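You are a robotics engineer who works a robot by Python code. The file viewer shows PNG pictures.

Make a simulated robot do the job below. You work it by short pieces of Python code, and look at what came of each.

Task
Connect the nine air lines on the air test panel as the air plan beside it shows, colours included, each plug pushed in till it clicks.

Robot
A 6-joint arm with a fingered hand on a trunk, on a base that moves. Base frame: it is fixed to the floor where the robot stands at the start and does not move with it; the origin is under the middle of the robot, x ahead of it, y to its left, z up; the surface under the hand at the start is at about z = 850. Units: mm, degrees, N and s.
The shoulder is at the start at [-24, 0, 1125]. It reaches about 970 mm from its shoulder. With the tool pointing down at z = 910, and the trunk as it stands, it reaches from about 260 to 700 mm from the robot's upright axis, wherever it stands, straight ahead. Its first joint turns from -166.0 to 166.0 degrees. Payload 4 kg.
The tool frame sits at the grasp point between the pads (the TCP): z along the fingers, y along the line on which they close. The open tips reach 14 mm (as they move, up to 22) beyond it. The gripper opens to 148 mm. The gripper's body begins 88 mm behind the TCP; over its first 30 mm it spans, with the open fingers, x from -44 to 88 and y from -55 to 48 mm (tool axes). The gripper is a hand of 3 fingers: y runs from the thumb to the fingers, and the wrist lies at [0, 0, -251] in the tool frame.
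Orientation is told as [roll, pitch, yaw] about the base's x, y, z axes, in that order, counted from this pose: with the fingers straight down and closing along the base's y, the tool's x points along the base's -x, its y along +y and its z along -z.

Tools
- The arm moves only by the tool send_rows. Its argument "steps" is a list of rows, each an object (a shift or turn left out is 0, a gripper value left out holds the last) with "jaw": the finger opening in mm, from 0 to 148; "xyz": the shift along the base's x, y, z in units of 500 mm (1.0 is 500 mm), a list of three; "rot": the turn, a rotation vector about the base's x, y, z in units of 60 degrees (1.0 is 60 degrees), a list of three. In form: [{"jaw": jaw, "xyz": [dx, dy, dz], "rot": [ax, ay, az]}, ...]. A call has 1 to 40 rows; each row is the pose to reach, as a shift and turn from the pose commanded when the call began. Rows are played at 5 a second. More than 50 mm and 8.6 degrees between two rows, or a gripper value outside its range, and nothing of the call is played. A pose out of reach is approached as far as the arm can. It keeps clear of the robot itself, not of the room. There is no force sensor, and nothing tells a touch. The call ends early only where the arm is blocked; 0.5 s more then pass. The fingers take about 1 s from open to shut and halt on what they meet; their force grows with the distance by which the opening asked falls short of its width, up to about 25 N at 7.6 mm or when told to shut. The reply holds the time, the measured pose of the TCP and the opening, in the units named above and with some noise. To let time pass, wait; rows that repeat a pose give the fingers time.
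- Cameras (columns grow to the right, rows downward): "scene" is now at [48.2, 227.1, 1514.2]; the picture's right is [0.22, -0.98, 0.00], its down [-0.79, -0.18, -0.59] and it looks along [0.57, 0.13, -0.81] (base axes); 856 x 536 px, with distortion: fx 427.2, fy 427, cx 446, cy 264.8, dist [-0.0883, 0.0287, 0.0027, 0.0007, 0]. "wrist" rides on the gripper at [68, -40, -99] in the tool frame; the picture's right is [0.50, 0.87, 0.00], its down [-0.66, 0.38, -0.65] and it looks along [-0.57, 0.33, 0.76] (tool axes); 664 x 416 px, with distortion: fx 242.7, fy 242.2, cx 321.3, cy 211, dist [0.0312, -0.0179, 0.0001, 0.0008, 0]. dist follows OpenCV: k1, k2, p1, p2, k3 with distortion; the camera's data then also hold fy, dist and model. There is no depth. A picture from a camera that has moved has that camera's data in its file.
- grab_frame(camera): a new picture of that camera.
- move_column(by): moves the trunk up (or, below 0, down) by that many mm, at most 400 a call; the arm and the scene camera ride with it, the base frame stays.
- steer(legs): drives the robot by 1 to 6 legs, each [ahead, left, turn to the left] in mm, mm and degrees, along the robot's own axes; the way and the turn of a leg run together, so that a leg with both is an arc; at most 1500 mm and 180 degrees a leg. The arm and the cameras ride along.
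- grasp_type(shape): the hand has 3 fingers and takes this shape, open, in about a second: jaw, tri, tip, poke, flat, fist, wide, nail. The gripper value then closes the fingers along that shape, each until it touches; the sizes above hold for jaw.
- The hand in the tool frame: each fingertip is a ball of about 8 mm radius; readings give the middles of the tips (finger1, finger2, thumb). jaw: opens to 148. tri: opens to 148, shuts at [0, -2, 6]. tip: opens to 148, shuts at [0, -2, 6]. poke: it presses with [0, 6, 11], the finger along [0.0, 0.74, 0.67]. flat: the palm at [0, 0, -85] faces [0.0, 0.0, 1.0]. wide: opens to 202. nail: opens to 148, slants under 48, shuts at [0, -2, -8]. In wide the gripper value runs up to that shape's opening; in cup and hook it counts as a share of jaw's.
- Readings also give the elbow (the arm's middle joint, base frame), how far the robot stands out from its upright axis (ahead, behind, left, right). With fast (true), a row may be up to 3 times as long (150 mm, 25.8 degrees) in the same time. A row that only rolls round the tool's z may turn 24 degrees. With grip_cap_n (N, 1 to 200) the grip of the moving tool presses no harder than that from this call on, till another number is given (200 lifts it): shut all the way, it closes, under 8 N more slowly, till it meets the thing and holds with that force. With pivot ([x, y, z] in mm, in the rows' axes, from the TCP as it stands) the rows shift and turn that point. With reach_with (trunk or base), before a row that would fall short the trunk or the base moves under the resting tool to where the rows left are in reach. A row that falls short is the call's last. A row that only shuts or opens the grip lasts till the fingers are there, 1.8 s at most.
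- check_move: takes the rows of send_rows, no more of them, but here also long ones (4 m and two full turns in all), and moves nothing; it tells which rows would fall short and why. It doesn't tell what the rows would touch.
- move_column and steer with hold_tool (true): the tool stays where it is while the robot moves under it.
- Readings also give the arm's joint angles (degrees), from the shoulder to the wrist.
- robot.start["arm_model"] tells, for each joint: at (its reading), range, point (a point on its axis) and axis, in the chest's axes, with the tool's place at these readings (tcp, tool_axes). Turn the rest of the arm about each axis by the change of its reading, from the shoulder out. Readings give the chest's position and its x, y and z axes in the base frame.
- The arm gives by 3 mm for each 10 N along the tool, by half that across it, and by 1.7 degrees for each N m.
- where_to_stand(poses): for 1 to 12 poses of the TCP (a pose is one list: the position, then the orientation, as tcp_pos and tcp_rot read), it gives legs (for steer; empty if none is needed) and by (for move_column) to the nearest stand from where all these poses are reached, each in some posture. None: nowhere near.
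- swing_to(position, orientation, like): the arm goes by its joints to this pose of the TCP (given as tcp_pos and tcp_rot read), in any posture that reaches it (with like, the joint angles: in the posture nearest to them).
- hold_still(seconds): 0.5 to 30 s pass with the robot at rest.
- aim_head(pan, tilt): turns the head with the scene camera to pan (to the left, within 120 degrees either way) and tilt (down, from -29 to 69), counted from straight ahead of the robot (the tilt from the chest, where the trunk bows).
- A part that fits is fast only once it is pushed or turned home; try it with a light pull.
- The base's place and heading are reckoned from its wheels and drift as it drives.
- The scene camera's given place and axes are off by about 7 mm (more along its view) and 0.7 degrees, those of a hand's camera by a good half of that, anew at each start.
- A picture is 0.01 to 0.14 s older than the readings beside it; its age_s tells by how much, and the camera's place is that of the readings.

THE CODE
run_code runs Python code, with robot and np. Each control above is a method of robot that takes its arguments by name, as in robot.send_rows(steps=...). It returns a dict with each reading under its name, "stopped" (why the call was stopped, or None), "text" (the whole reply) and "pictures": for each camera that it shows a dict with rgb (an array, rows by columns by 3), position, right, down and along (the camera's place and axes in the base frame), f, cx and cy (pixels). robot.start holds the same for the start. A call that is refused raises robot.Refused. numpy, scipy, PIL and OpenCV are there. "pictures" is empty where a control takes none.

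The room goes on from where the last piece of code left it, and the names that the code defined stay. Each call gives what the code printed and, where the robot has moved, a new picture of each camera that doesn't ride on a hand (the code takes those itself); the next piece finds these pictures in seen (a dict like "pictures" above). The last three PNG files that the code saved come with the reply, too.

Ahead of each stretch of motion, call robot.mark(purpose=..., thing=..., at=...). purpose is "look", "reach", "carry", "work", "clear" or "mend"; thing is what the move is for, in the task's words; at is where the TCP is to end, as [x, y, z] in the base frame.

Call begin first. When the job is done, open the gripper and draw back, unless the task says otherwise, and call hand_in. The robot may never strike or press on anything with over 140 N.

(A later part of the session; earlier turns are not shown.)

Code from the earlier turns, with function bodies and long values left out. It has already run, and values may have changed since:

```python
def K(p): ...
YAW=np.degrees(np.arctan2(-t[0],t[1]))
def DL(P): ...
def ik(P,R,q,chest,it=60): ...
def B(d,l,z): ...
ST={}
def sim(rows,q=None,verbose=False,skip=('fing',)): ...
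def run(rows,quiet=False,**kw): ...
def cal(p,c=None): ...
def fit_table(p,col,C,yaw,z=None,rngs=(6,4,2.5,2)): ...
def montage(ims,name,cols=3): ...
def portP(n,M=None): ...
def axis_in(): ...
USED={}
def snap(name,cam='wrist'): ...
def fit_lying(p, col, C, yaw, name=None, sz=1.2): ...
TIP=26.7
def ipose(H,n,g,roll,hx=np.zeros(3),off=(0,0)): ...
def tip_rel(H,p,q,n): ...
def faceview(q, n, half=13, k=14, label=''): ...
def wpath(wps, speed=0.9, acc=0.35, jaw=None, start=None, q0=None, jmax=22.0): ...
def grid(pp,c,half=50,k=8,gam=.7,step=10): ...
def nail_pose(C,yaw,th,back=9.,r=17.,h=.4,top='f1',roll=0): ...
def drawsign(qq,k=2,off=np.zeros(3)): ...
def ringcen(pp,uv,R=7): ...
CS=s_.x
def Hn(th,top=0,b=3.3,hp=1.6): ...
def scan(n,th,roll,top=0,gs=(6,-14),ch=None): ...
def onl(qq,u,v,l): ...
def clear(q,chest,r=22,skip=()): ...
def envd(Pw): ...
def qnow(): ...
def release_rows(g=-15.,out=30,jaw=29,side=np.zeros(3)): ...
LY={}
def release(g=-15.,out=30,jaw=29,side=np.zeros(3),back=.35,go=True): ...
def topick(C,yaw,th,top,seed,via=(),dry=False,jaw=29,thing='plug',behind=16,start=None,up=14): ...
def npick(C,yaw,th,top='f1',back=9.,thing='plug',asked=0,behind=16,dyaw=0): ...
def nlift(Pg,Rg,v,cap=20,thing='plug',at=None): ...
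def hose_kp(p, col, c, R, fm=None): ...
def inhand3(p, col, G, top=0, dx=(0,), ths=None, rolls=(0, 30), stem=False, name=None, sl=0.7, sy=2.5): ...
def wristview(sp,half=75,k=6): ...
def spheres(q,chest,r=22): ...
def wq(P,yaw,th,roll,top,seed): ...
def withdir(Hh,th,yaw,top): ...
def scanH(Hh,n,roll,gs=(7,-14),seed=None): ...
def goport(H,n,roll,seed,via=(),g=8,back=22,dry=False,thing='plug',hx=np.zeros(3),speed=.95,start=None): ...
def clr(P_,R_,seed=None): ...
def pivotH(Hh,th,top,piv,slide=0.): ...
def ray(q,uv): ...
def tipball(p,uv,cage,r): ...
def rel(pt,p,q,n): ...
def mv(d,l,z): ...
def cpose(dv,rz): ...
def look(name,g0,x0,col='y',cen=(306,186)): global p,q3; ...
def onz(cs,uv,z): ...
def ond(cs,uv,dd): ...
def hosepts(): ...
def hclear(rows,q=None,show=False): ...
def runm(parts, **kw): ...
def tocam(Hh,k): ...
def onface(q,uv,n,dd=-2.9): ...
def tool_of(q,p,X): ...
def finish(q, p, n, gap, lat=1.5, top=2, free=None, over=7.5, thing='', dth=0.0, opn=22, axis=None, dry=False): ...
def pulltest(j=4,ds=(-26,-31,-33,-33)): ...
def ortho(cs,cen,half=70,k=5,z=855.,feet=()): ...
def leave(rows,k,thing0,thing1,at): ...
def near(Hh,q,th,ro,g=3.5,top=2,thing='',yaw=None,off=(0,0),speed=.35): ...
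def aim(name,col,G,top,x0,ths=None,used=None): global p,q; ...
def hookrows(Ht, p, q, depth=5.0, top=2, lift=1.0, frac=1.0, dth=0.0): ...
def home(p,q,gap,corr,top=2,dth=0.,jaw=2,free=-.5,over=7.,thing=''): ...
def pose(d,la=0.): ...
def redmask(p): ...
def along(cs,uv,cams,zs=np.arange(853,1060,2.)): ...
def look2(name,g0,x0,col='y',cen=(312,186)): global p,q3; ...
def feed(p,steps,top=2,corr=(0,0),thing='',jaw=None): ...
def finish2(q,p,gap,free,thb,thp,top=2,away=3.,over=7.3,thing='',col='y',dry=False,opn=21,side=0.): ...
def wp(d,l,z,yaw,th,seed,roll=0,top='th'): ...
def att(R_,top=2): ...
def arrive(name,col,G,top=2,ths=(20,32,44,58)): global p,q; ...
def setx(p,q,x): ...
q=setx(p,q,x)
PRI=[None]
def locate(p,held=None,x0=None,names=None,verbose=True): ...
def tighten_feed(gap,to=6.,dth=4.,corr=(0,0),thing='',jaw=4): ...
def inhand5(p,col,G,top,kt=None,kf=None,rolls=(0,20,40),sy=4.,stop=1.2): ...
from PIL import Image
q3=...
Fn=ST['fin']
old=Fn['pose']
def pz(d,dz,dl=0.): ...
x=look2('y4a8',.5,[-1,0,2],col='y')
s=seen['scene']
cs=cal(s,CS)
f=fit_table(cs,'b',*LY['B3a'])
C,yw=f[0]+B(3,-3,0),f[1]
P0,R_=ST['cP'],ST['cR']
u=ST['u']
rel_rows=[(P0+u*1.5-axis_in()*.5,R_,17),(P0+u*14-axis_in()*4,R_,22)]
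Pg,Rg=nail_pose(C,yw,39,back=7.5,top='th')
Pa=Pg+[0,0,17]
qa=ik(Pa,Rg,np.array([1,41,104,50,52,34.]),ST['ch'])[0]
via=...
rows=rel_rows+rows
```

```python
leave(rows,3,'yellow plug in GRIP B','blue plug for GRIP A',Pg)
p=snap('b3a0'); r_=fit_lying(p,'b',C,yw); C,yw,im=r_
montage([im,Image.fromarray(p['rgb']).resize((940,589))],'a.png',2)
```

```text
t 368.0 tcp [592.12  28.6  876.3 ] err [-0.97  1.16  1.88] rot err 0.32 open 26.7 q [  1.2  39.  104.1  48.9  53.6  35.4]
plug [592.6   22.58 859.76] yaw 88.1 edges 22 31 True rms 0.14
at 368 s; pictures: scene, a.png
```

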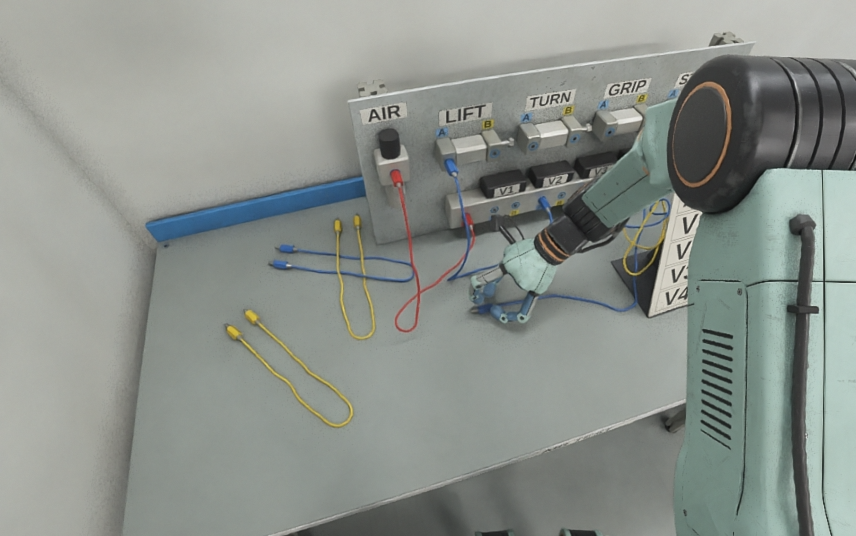

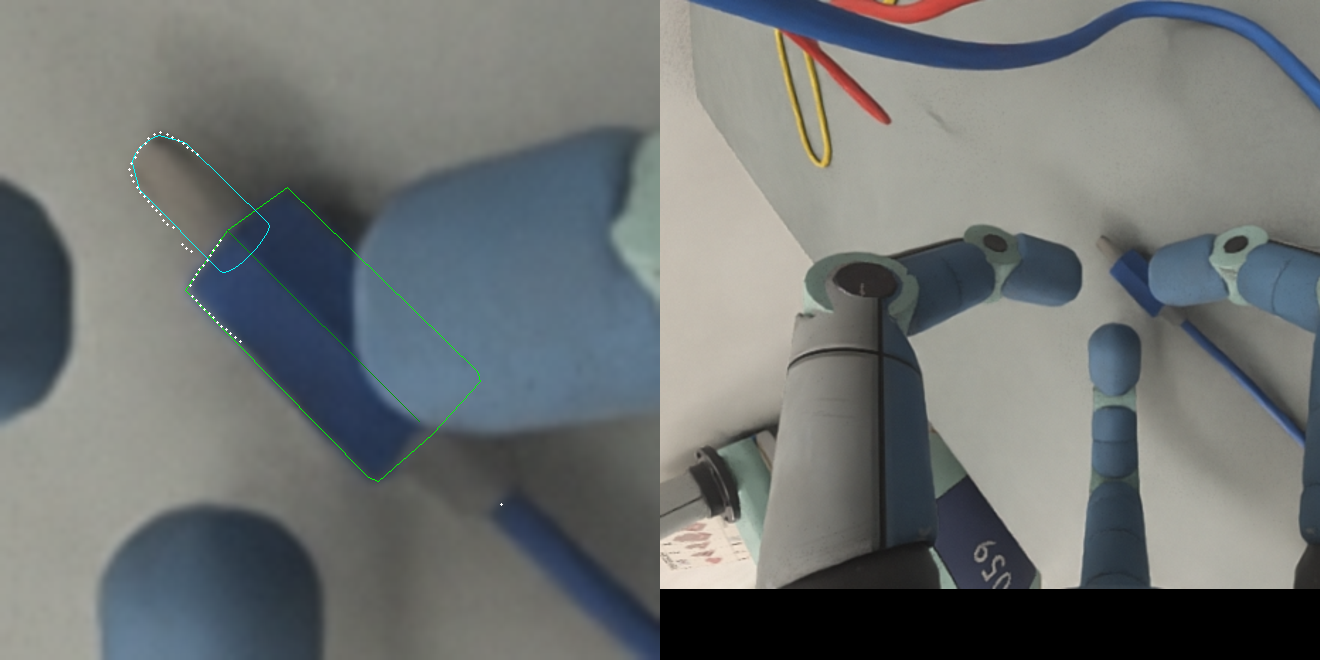

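```python
Pg,Rg,G=npick(C,yw,39,'th',back=7.5,thing='blue plug for GRIP A',asked=8,behind=2)
p=snap('b3a1'); Hh,im=inhand5(p,'b',G,2)
montage([im,grid(p,(312,186),half=50,k=7)],'a.png',2)
n='GA'; ro=3
for th_ in (38,42,46): print(th_,scan('GA',th_,0,top=2),scan('GA',th_,6,top=2),scan('GA',th_,14,top=2))
```

```text
t 369.6 tcp [593.32  27.72 857.8 ] err [0.57 0.81 2.14] rot err 0.43 open 14.7 q [  1.3  41.4 103.6  49.9  52.2  33.6]
closed [ 13.8   6.3  -8.7 -13.7   5.4  -9.2  -0.3 -12.  -11.9]
fit c [-0.1 -0.3 -3.2] yaw -2.3 th 37.9 tip [21.  -1.4 13.2] tips [ -7.8 -13.8   1.   -8.5  13.8   1.1   4.1   1.2  14.3] score [1, 1, 1]
38 ((18, 'sign', 'hand-130'), [15, 24, 92, 45, 30, 115]) ((18, 'sign', 'hand-130'), [13, 23, 95, 40, 23, 116]) ((19, 'sign', 'hand-120'), [11, 21, 98, 29, 15, 124])
42 ((10, 'sign', 'hand-130'), [16, 23, 96, 57, 27, 103]) ((11, 'sign', 'hand-130'), [14, 22, 98, 55, 21, 101]) ((13, 'sign', 'hand-130'), [11, 21, 101, 53, 12, 99])
46 ((3, 'sign', 'hand-140'), [17, 23, 99, 70, 26, 89]) ((4, 'sign', 'hand-140'), [15, 22, 101, 73, 20, 83]) ((7, 'sign', 'hand-140'), [12, 21, 104, 83, 13, 69])
at 370 s; pictures: scene, a.png
```

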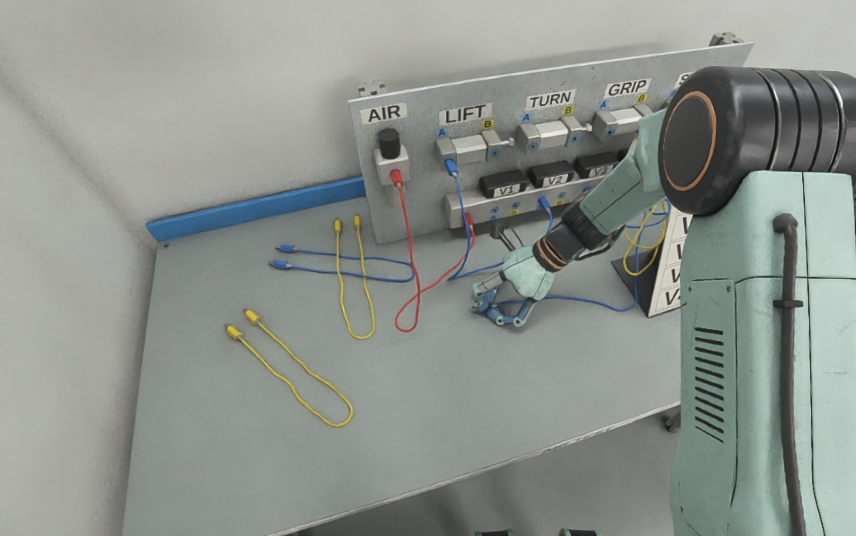

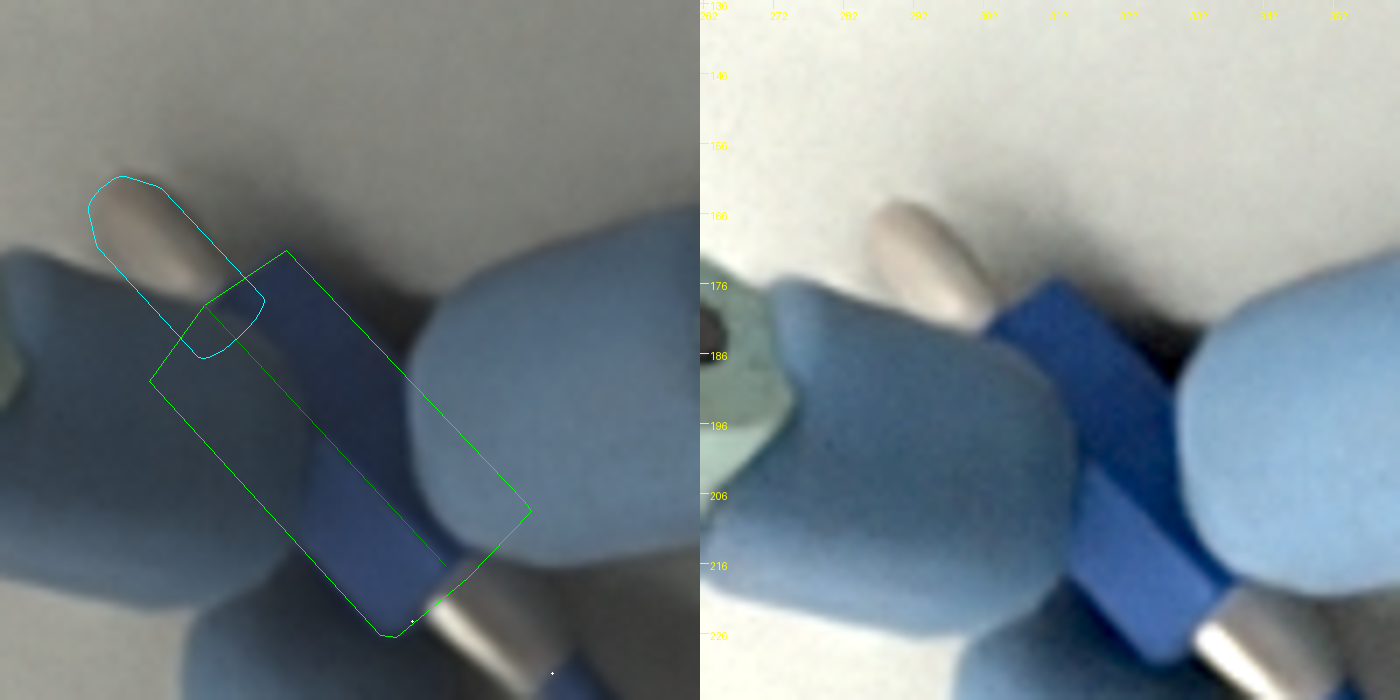

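```python
Hd=withdir(Hn(36,2,b=4),37,0,2); P1,R1=ipose(Hd,n,11,ro)
lift=[(ST['cP']+[0,0,5],ST['cR'],8),(ST['cP']+[0,0,16],ST['cR'],8)]
via=[(B(592,15,915),[49,46,42]),(B(598,-40,990),[47,34,68]),(B(652,-135,1060),[42,27,100]),(B(706,-222,1084),[40,27,115])]
rows=goport(Hd,n,ro,np.array([15,24,92,45,30,115.]),via=via,back=0,g=11,dry=2,start=lift[-1]); hclear(rows); print(DL(P1))
```

```text
0 [592.3   24.44 884.84] [  1.16  36.81 105.91  48.93  51.3   36.77] 0.0 5 (26, 'table', 'fing1b')
1 [592.01  17.42 908.55] [  0.92  31.31 109.88  49.01  47.1   40.68] 0.0 6 (50, 'table', 'fing1b')
2 [592.44   5.13 934.73] [  1.01  25.49 113.61  48.83  42.62  47.15] 0.0 6 (77, 'table', 'fing1b')
3 [593.82  -9.36 955.6 ] [  1.44  21.13 115.99  48.31  39.07  54.31] 0.0 7 (89, 'cyl', 'cam')
4 [595.81 -25.26 974.38] [  2.1   17.54 117.61  47.65  36.11  61.66] 0.0 7 (93, 'cyl', 'cam')
5 [598.52 -42.66 992.7 ] [  3.02  14.48 118.62  46.91  33.67  69.06] 0.0 7 (100, 'cyl', 'cam')
6 [ 605.98  -62.08 1011.12] [  3.94  12.22 118.5   45.89  31.44  76.74] 0.0 8 (106, 'cyl', 'cam')
7 [ 618.61  -83.69 1029.09] [  4.86  10.97 117.19  44.59  29.37  84.7 ] 0.0 8 (95, 'sign', 'fing5a')
8 [ 634.81 -108.14 1046.1 ] [  5.95  10.75 114.77  43.17  27.72  92.77] 0.0 8 (75, 'sign', 'fing5a')
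9 [ 653.48 -137.47 1061.  ] [  7.59  11.76 111.09  41.92  27.   100.56] 0.0 8 (52, 'sign', 'fing5a')
10 [ 677.26 -173.49 1074.28] [  9.65  14.25 105.61  40.83  27.   107.94] 0.0 7 (31, 'sign', 'fing6a')
11 [ 701.42 -212.23 1083.41] [ 11.72  17.64  99.48  40.05  27.   113.97] 0.0 6 (21, 'sign', 'hand-110')
12 [ 713.77 -242.5  1076.44] [ 13.53  21.14  95.32  40.13  27.08 116.68] 0.0 4 (16, 'sign', 'hand-120')
13 [ 717.23 -255.29 1065.55] [ 14.35  23.23  93.62  40.32  27.19 117.32] 0.0 2 (12, 'cyl', 'fing2t')
rows 14 end q [ 14.35  23.23  93.62  40.32  27.19 117.32] max dq 8 max err 0.0 clear (12, 'cyl', 'fing2t', 13)
hoses {'LA': (25, 'fing0t', 0), 'AIR': (48, 'fing2t', 0), '2A': (47, 'fing4a', 0)}
[ 717.23 -255.29 1065.55]
at 370 s; pictures: none, as the robot has not moved
```

```python
robot.mark(purpose='carry',thing='blue plug to GRIP A',at=[float(v) for v in P1])
rows=[(a_,b_,8) for a_,b_,_ in rows]
run(lift+rows+[rows[-1]],grip_cap_n=15); print(ST['tips'].ravel())
PRI[0]=[-1.8,-.5,1.6]
H=arrive('b3a2','b',Hh,2)
H5,im5=inhand5(p,'b',Hh,2); print(tip_rel(H5,p,q,n)); im5.save('b.png')
```

```text
t 373.4 tcp [ 716.1 -254.6 1067.4] err [-1.13  0.69  1.85] rot err 0.2 open 12.5 q [ 14.3  22.9  93.9  40.3  27.  117.3]
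[ 13.2   5.9  -9.3 -13.7   5.4  -9.2  -0.6 -11.3 -11.2]
fit c [ 0.3 -0.7 -2.5] yaw -5.4 th 39.7 tip [20.8 -3.2 14.5] tips [ -7.9 -13.2   2.3 -10.   13.6   0.5   2.7   2.6  13.6] score [51, 50, 50, 50]
hand off [-2.06 -0.14  2.74 -1.09 -0.17 -0.46] sd [0.47 0.33 0.77] {'TA': 11, 'TB': 27, 'GA': 48} score 74
(array([-12.17,  -3.41,   2.55]), array([-6.62, -2.47,  7.6 ]))
fit c [ 0.2 -0.7 -2.3] yaw -4.9 th 41.0 tip [20.3 -2.9 15.1] tips [ -8.1 -13.1   2.2  -9.9  13.7   0.5   2.5   2.5  13.8] score [35, 35, 35]
(array([-12.2 ,  -3.22,   1.76]), array([-6.2 , -3.73,  4.91]))
at 373 s; pictures: scene, a.png, w.png, b.png
```

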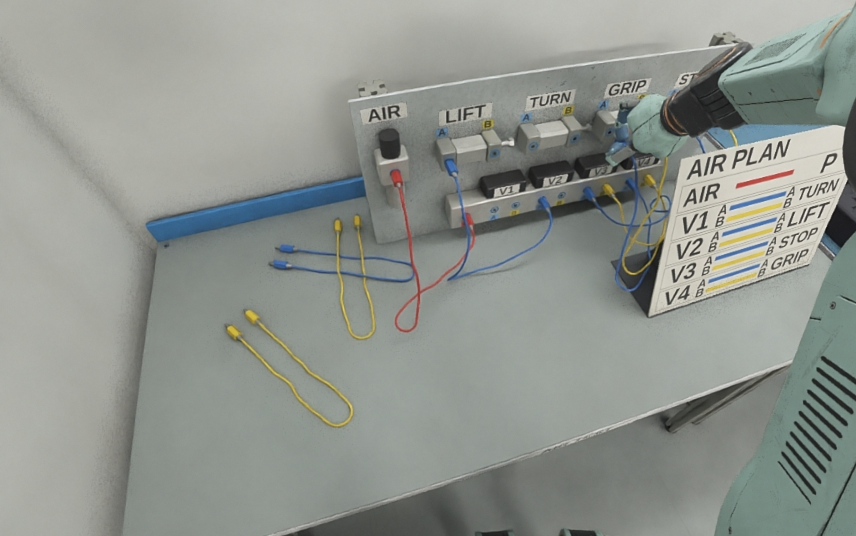

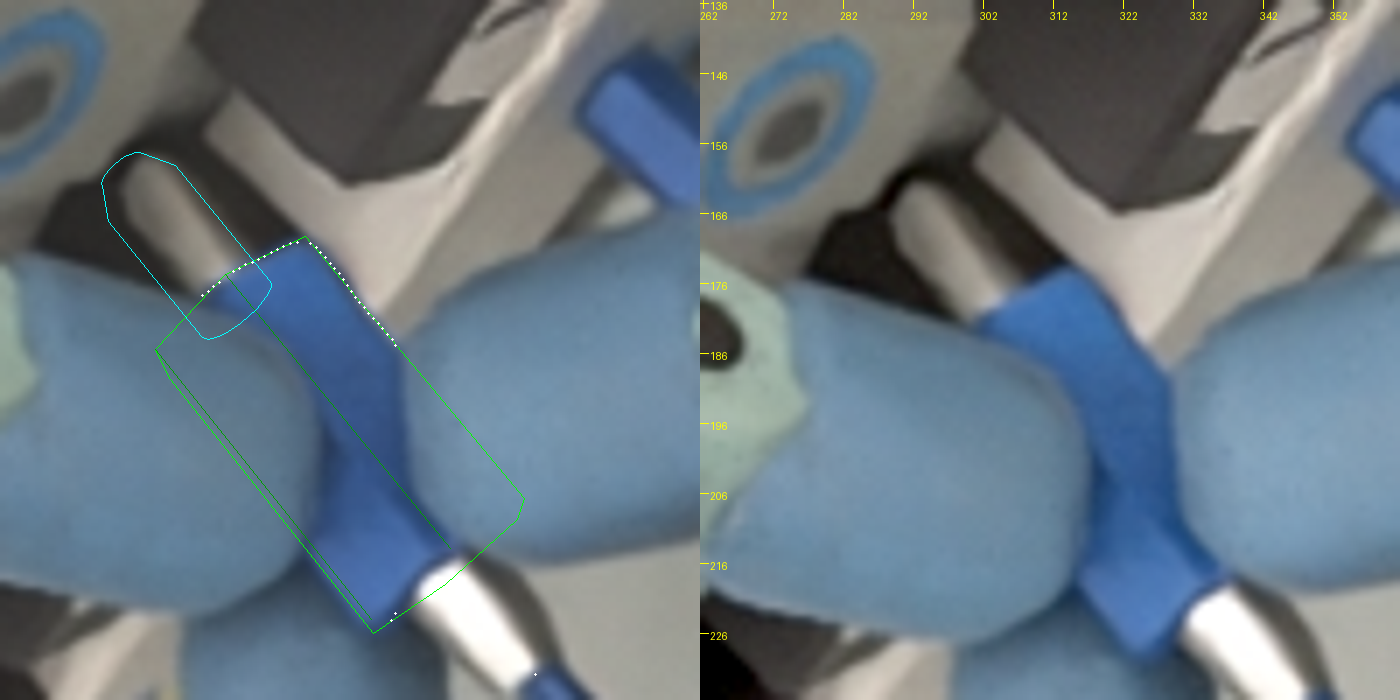

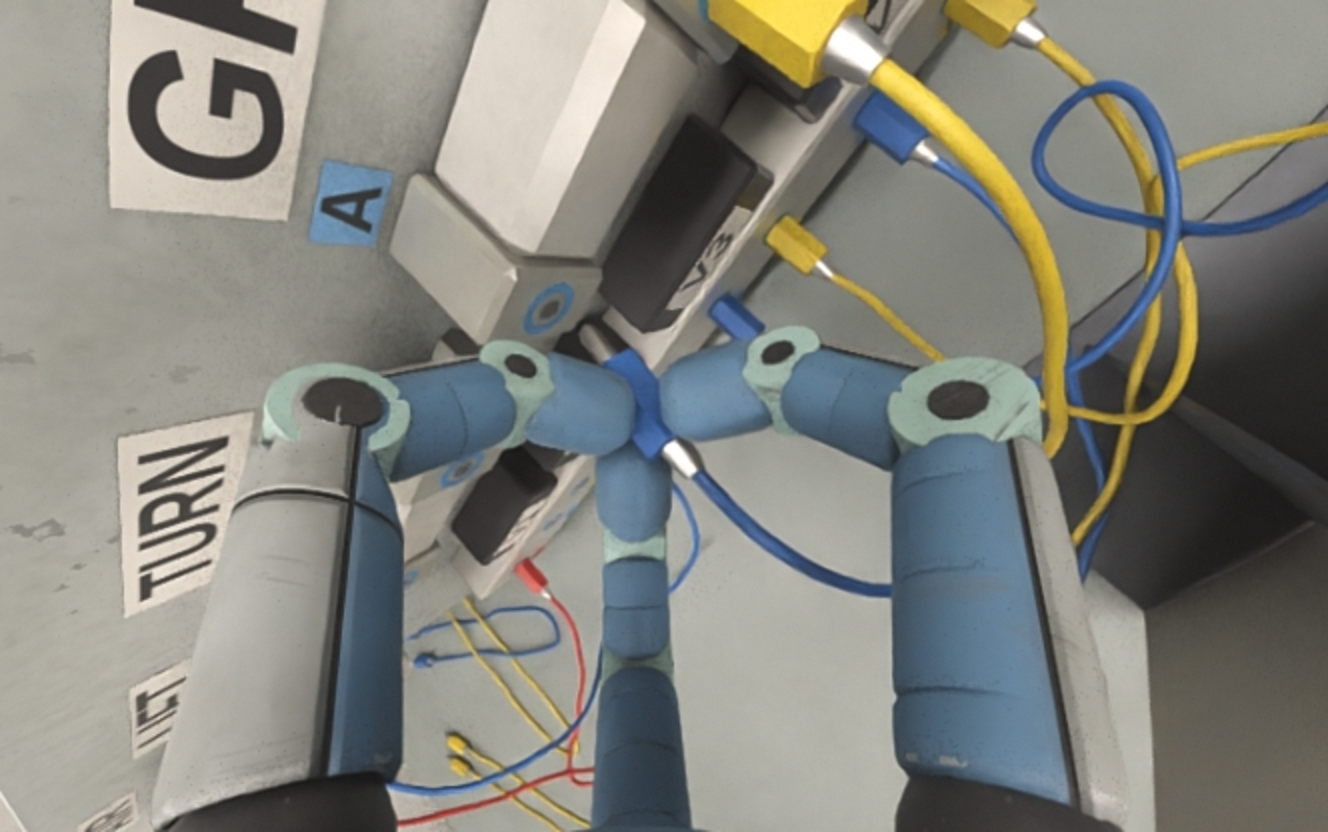

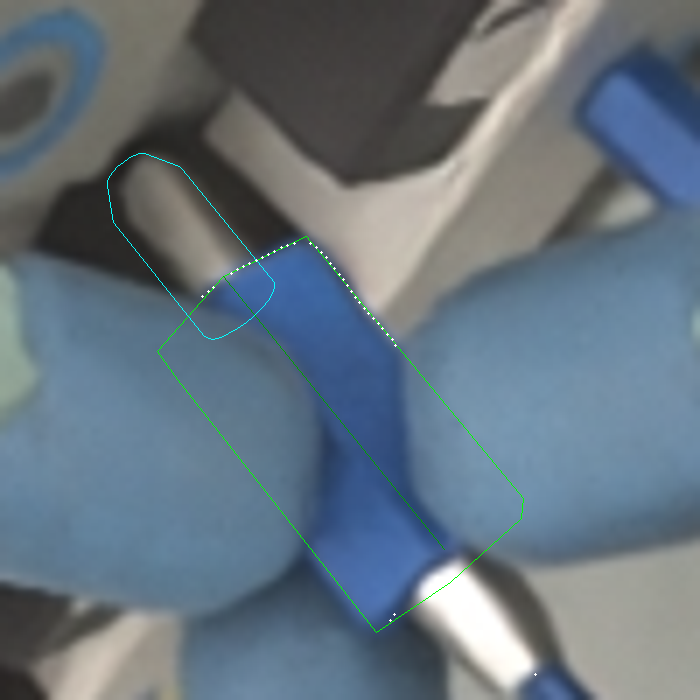

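```python
ud=DL(q['position']-portP(n)); ud/=np.linalg.norm(ud); print(ud)
x_=q['x'].copy(); x_[:3]-=ud*.9; q=setx(p,q,x_); print(tip_rel(H5,p,q,n))
A,Bq=hookrows(H5,p,q,depth=3.5,top=2)
print([DL(r[0]) for r in A+Bq]); print(clr(*Bq[-1][:2]))
robot.mark(purpose='work',thing='blue plug into GRIP A',at=[float(v) for v in Bq[-1][0]])
run(A+Bq)
x=look2('b3a3',11,q['x'],col='b'); print(x)
```

```text
[-0.47 -0.42  0.77]
(array([-11.78,  -2.85,   1.07]), array([-6.2 , -3.73,  4.91]))
ball [-14.7  -2.5   1.3] pinch off [-32.6   3.5   2.1]
[array([ 717.23, -253.77, 1064.8 ]), array([ 726.89, -252.86, 1064.3 ]), array([ 730.09, -252.9 , 1064.3 ]), array([ 732.19, -252.92, 1064.3 ]), array([ 732.92, -254.34, 1063.44]), array([ 733.64, -255.76, 1062.59]), array([ 733.23, -256.46, 1062.16]), array([ 733.23, -256.46, 1062.16])]
[(-2, 'cyl', 'fing1t'), (29, 'sign', 'hand-130'), (32, 'plugs', 'fing3a'), (37, 'panel', 'fing4t')]
t 375.1 tcp [ 728.04 -253.09 1065.1 ] err [-5.18  3.38  2.94] rot err 0.24 open 13.8 q [ 13.5  24.8  91.   38.4  27.5 119.7]
GA gap 14.4 yaw -0.2 pitch -0.7 roll 10 score 29 rings {'TA': 16, 'TB': 30, 'GA': 24} hand off [-4.24  0.18  2.88]
[array([-34.9, -14.4,   2. ]), array([-35.2,  11.7,   1. ]), array([-21.3,   1. ,  13.9])]
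[14.43 -0.2  -0.67  9.65 -1.2  -0.1 ]
at 375 s; pictures: scene, a.png
```

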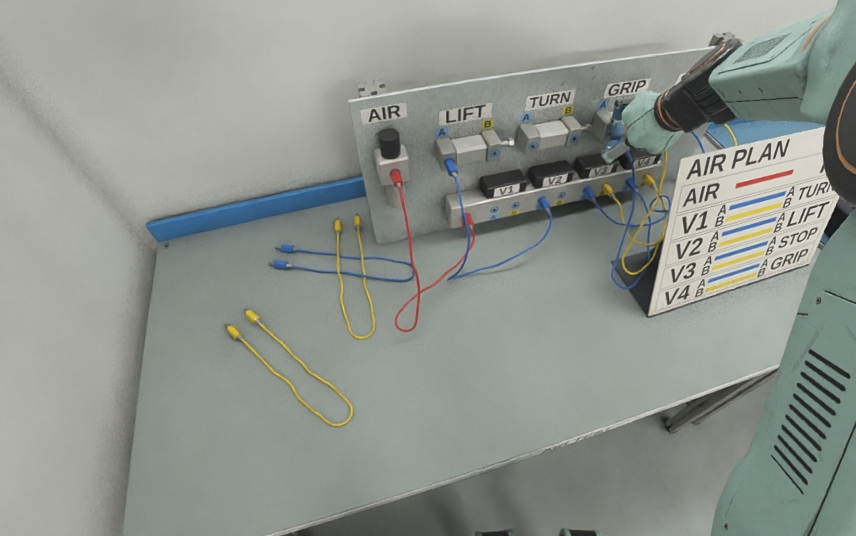

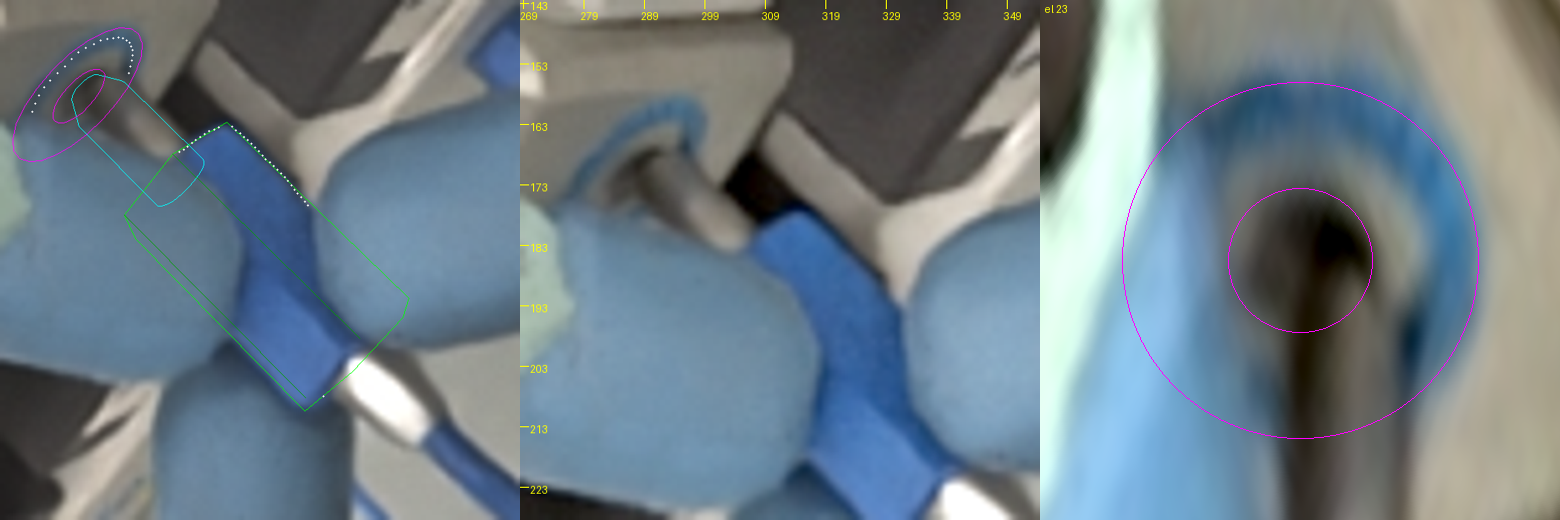

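```python
H6,im6=inhand5(p,'b',H5,2); print(tip_rel(H6,p,q3,n)); ball=H6[0]+H6[1][:,0]*(TIP-2.9); print(rel(ball,p,q3,n))
montage([im6,faceview(q3,n,k=26)],'a.png',2)
```

```text
fit c [-1.6 -0.9 -3.6] yaw -0.5 th 38.9 tip [19.2 -1.2 13.1] tips [ -7.6 -13.3   0.6  -8.3  12.8   1.2   5.3   1.7  14. ] score [30, 30, 30]
(array([-0.44, -2.15, -0.74]), array([-1.6 , -2.12, -4.17]))
[-3.34 -2.07 -0.63]
at 375 s; pictures: a.png
```

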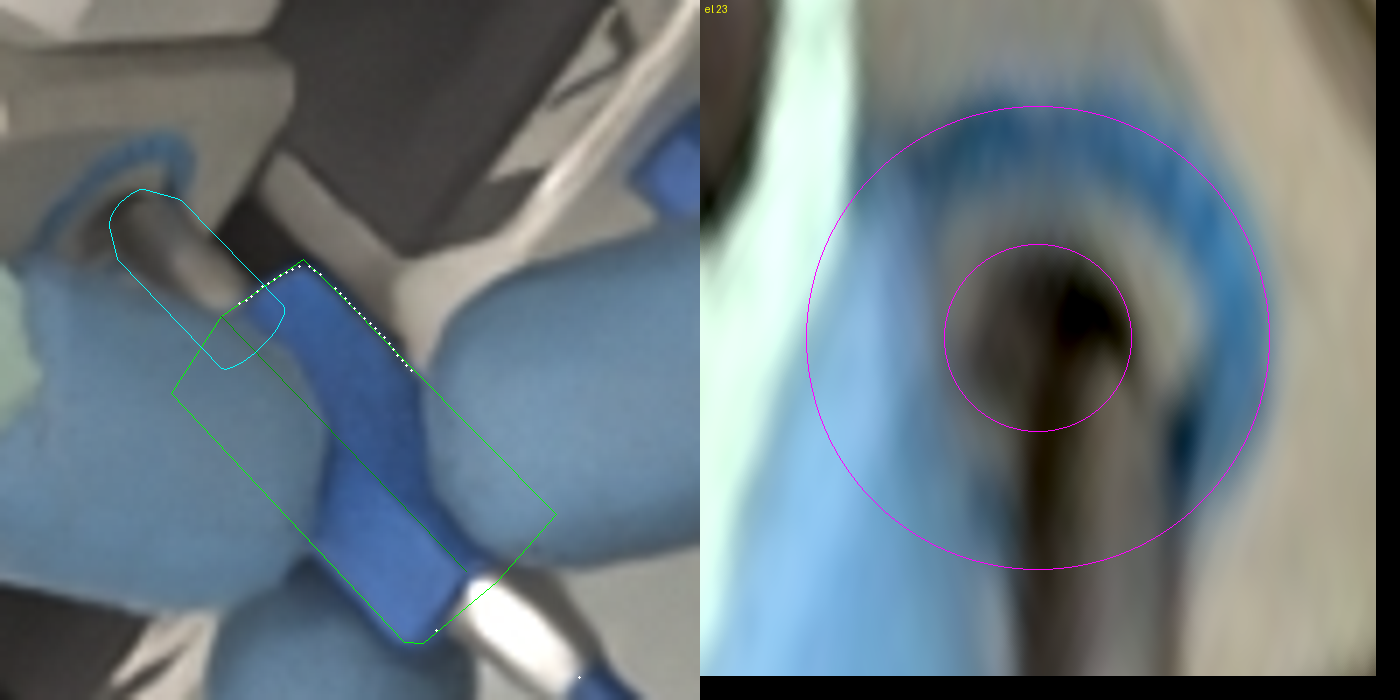

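```python
P0,R_=ST['cP'],ST['cR']; j=ST['jaw']
rows=[(P0+mv(-3.8,.6,.3),R_,j),(P0+mv(-3.8,2.5,1.2),R_,j),(P0+mv(-1.5,2.5,1.2),R_,j),(P0+mv(.5,2.2,1.),R_,j),(P0+mv(1.8,1.8,.7),R_,j),(P0+mv(1.8,1.8,.7),R_,j)]
robot.mark(purpose='work',thing='blue plug into GRIP A',at=[float(v) for v in rows[-1][0]])
run(rows); x=look2('b3a4',11,q['x'],col='b'); print(x)
```

```text
t 376.4 tcp [ 730.4  -253.59 1064.5 ] err [-4.63  1.09  1.64] rot err 0.26 open 13.7 q [ 13.3  24.9  90.9  37.8  27.5 120.4]
GA gap 13.4 yaw -1.9 pitch 1.5 roll 18 score 29 rings {'TA': 14, 'TB': 31, 'GA': 27} hand off [-4.69  0.27  0.67]
[array([-33.5, -12.6,   0.4]), array([-33.1,  14.4,  -1.1]), array([-19.9,   2.7,  12.4])]
[13.45 -1.88  1.49 17.55 -0.19 -0.07]
at 376 s; pictures: scene, a.png
```

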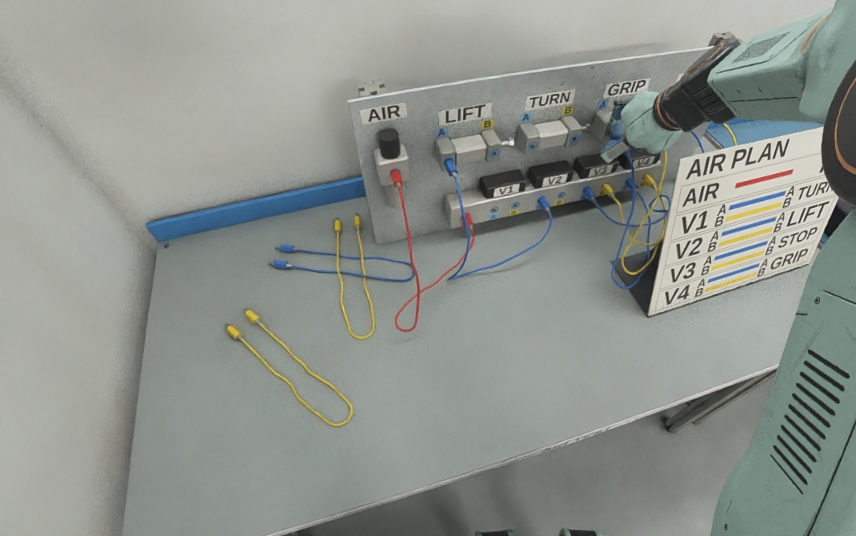

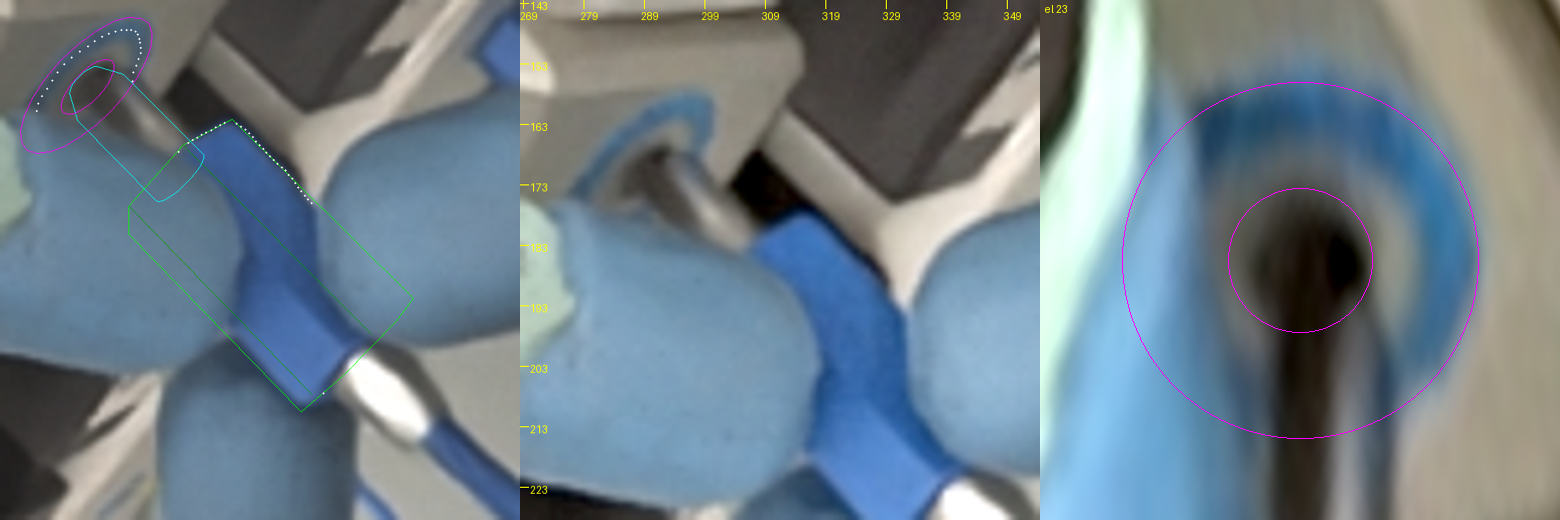

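```python
P0,R_=ST['cP'],ST['cR']; j=ST['jaw']
rows=[(P0+mv(-3.,1.,.5),R_,j),(P0+mv(-3.,1.7,.9),R_,j),(P0+mv(-1.,1.6,.8),R_,j),(P0+mv(.8,1.2,.5),R_,j),(P0+mv(.8,1.2,.5),R_,j)]
run(rows); x=look2('b3a5',11,q['x'],col='b'); print(x)
```

```text
t 377.9 tcp [ 731.63 -252.6  1065.8 ] err [-4.19  0.89  2.44] rot err 0.26 open 13.7 q [ 13.2  24.8  90.8  37.5  27.5 120.8]
GA gap 13.8 yaw -3.7 pitch 0.3 roll 8 score 35 rings {'TA': 17, 'TB': 22, 'GA': 26} hand off [-5.2  -0.44  1.12]
[array([-33.9, -10.8,   0.8]), array([-32.8,  14.9,  -0.1]), array([-19.6,   3.2,  13.4])]
[13.79 -3.7   0.33  8.29 -0.82 -0.19]
at 378 s; pictures: scene, a.png
```

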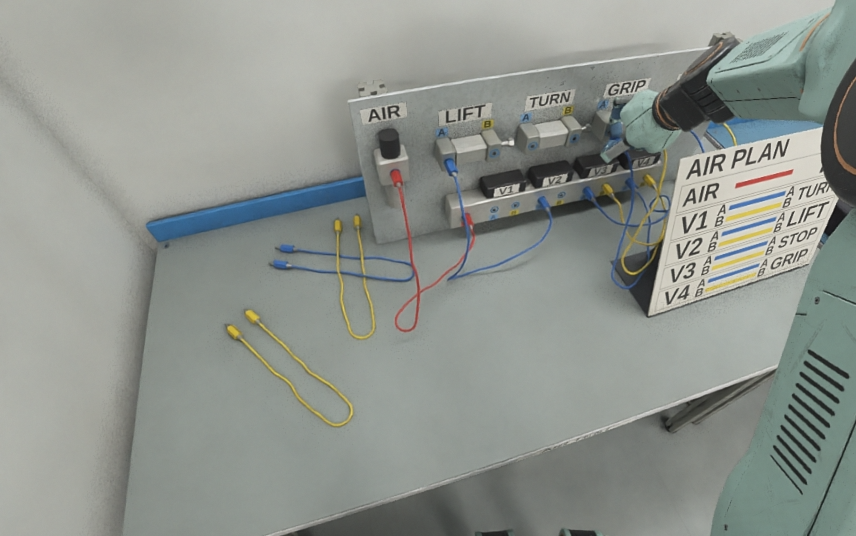

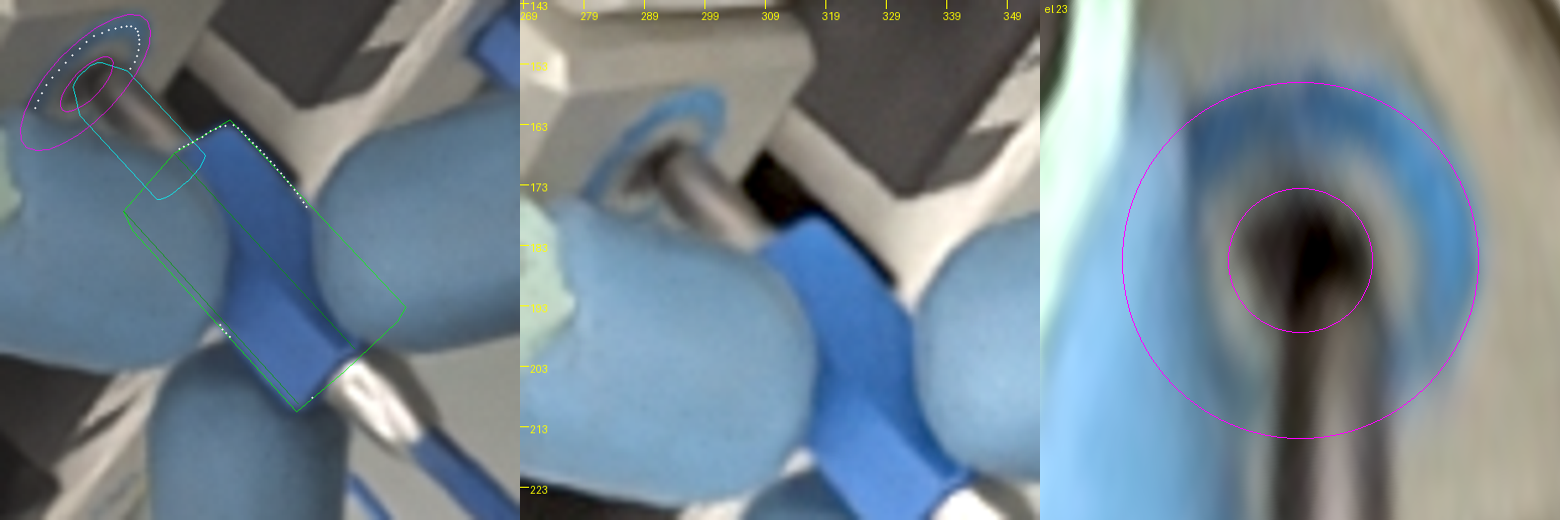

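```python
P0,R_=ST['cP'],ST['cR']; j=ST['jaw']
rows=[(P0+mv(-3.5,.8,.3),R_,j),(P0+mv(-4.8,2.,.7),R_,j),(P0+mv(-4.8,2.,.7),R_,j)]
run(rows); p=snap('b3a6'); H6,im6=inhand5(p,'b',H6,2); q=locate(p,held=H6); print(tip_rel(H6,p,q,n),[rel(t,p,q,n).round(1) for t in p['tips']])
montage([im6,faceview(q,n,k=26)],'a.png',2)
```

```text
t 379.0 tcp [ 729.42 -250.26 1066.2 ] err [-1.61  1.18  2.14] rot err 0.32 open 12.7 q [ 13.1  24.2  91.7  38.2  27.  120.2]
fit c [-1.2 -0.8 -3.5] yaw -5.8 th 41.7 tip [18.7 -3.5 14.1] tips [ -6.1 -12.8   1.9  -8.   12.7  -0.4   1.5   2.4  13.1] score [29, 29, 29]
hand off [-1.53 -0.27  1.56 -1.01  0.09 -0.29] sd [0.41 0.41 0.82] {'TA': 10, 'TB': 26, 'GA': 38} score 60
(array([ 0.21,  0.05, -1.13]), array([-6.97, -4.6 , -5.78])) [array([-33.6,  -8.7,   3.2]), array([-32.8,  16.8,   1.4]), array([-23.5,   5.2,  14. ])]
at 379 s; pictures: scene, a.png
```

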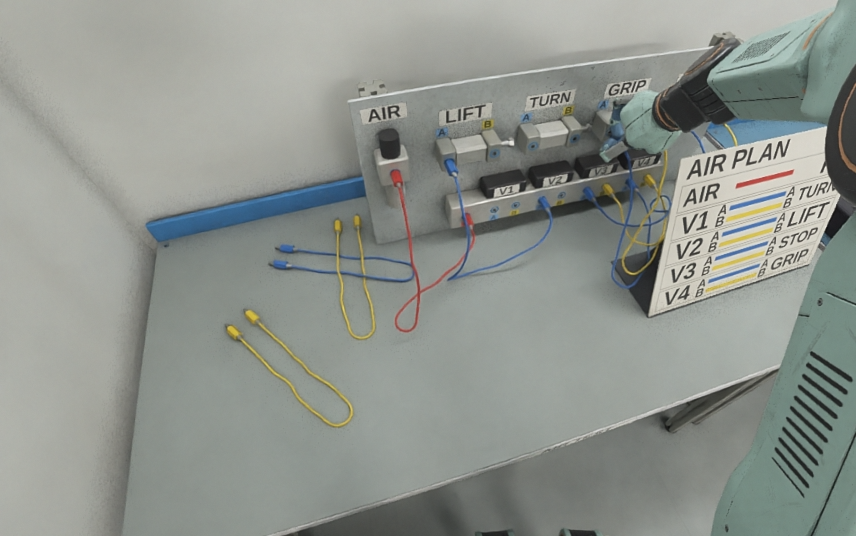

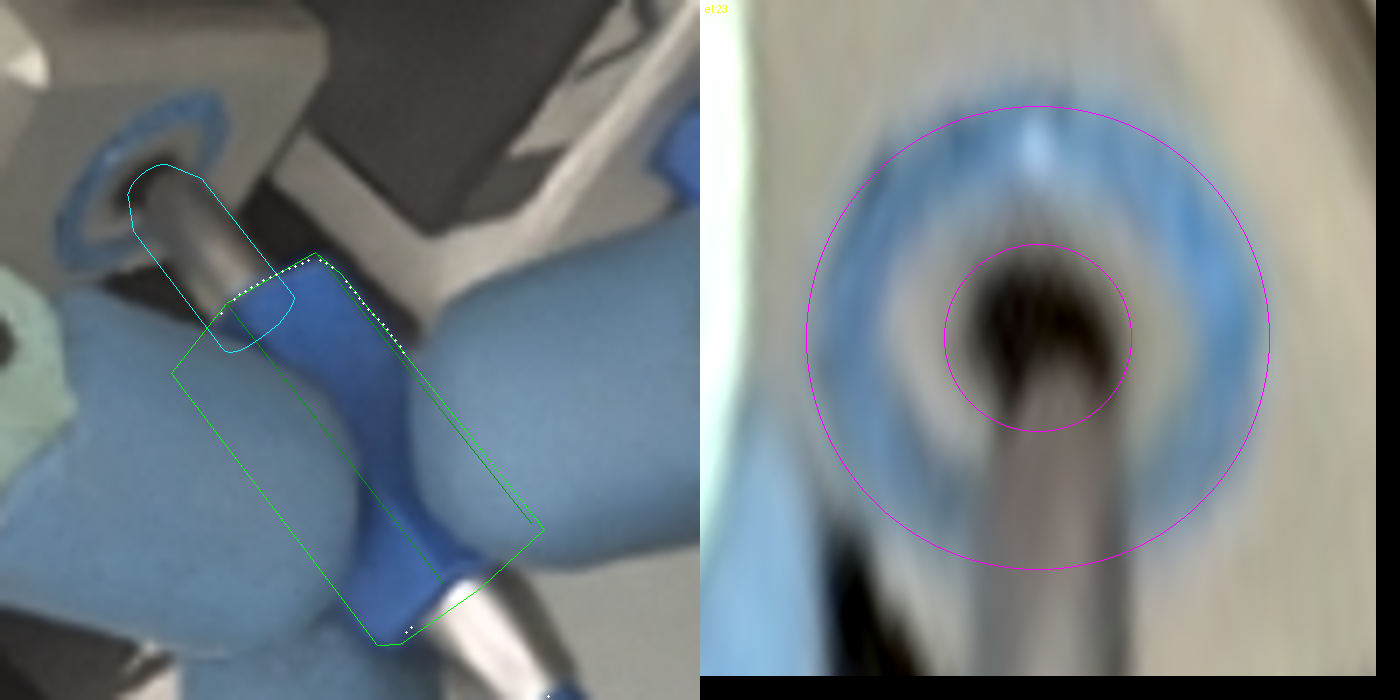

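```python
A,Bq=hookrows(H6,p,q,depth=4.5,top=2,frac=.85); row=ST['hk']['row']
rows=[row(-3.4,0,lat=(.3,.1)),row(-1.6,0,lat=(.3,.1)),row(.3,0,lat=(.3,0)),row(1.4,.15,lat=(.2,0)),row(2.,.5),row(2.6,.85),row(2.6,.85)]
run(rows); x=look2('b3a7',10,q['x'],col='b'); print(x)
```

```text
ball [-2.7  0.4 -0.9] pinch off [-30.6   3.7   2.5]
t 380.7 tcp [ 732.02 -252.72 1065.6 ] err [-3.95  2.35  2.74] rot err 0.17 open 13.1 q [ 13.3  25.   90.5  37.6  27.6 120.7]
GA gap 13.5 yaw -0.7 pitch -0.1 roll 11 score 29 rings {'TA': 19, 'TB': 27, 'GA': 26, 'GB': 11} hand off [-4.78 -0.17  3.23]
[array([-32.3, -13.1,   3. ]), array([-32.8,  13.2,   1.7]), array([-19.6,   2. ,  13.8])]
[13.55 -0.66 -0.15 11.07 -0.09 -0.03]
at 381 s; pictures: scene, a.png
```

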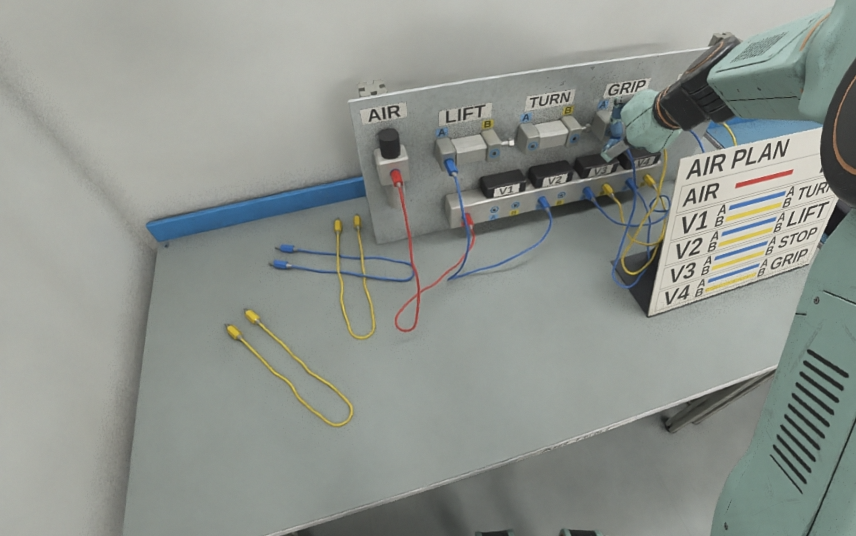

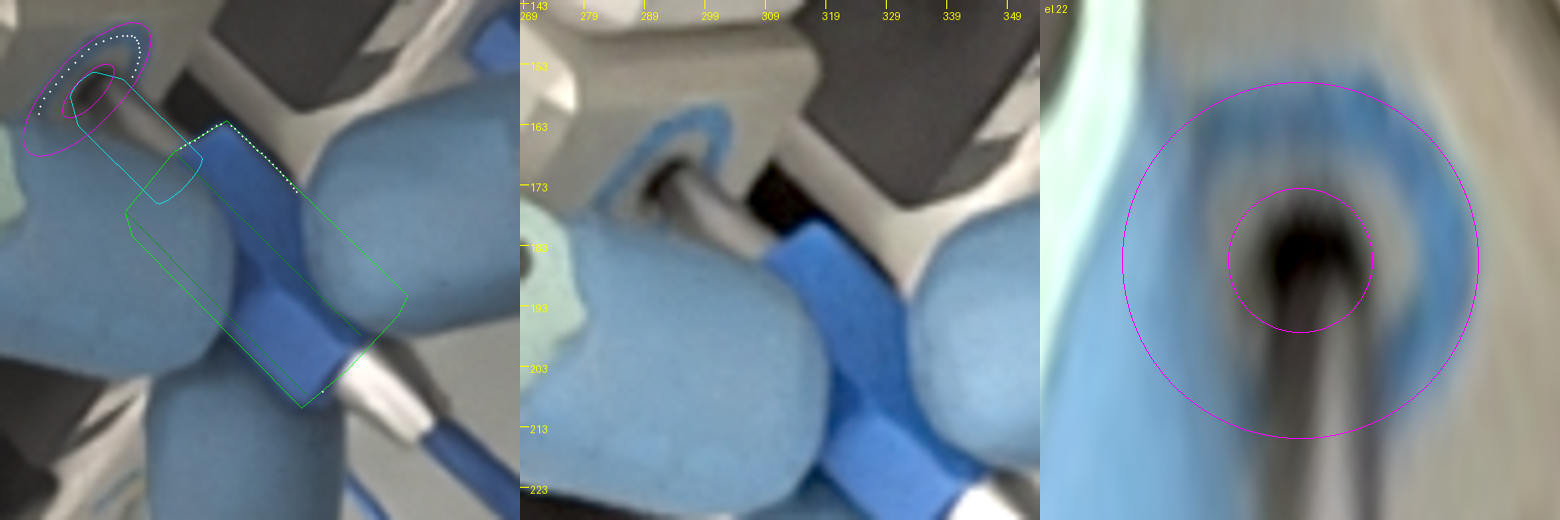

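```python
robot.mark(purpose='mend',thing='blue plug into GRIP A',at=[float(v) for v in row(1,0,lat=(-.2,1.9))[0]])
rows=[row(-1.5,.6),row(-4,0,lat=(-.1,1.2)),row(-4,0,lat=(-.2,1.9)),row(-4,0,lat=(-.2,1.9))]
run(rows); p=snap('b3a8'); H7,im6=inhand5(p,'b',H6,2); q=locate(p,held=H7); print(tip_rel(H7,p,q,n),[rel(t,p,q,n).round(1) for t in p['tips']])
montage([im6,faceview(q,n,k=26)],'a.png',2)
```

```text
t 381.6 tcp [ 728.63 -250.44 1068.2 ] err [-1.06  1.58  1.34] rot err 0.11 open 13.0 q [ 13.2  24.   91.7  38.1  27.3 120.2]
fit c [-2.3 -0.7 -4.2] yaw -1.5 th 38.0 tip [18.7 -1.4 12.2] tips [ -6.  -13.3   0.8  -7.4  12.9   0.9   7.4   1.5  12.7] score [29, 29, 29]
hand off [-1.33 -0.29  1.51 -1.45 -0.08 -0.47] sd [0.39 0.37 0.81] {'TA': 20, 'TB': 35, 'GA': 33} score 64
(array([-2.03,  1.59,  3.06]), array([-2.63, -1.19,  7.52])) [array([-35.2, -10.2,   5.4]), array([-35.6,  16.1,   3.9]), array([-21. ,   4.6,  16. ])]
at 382 s; pictures: scene, a.png
```

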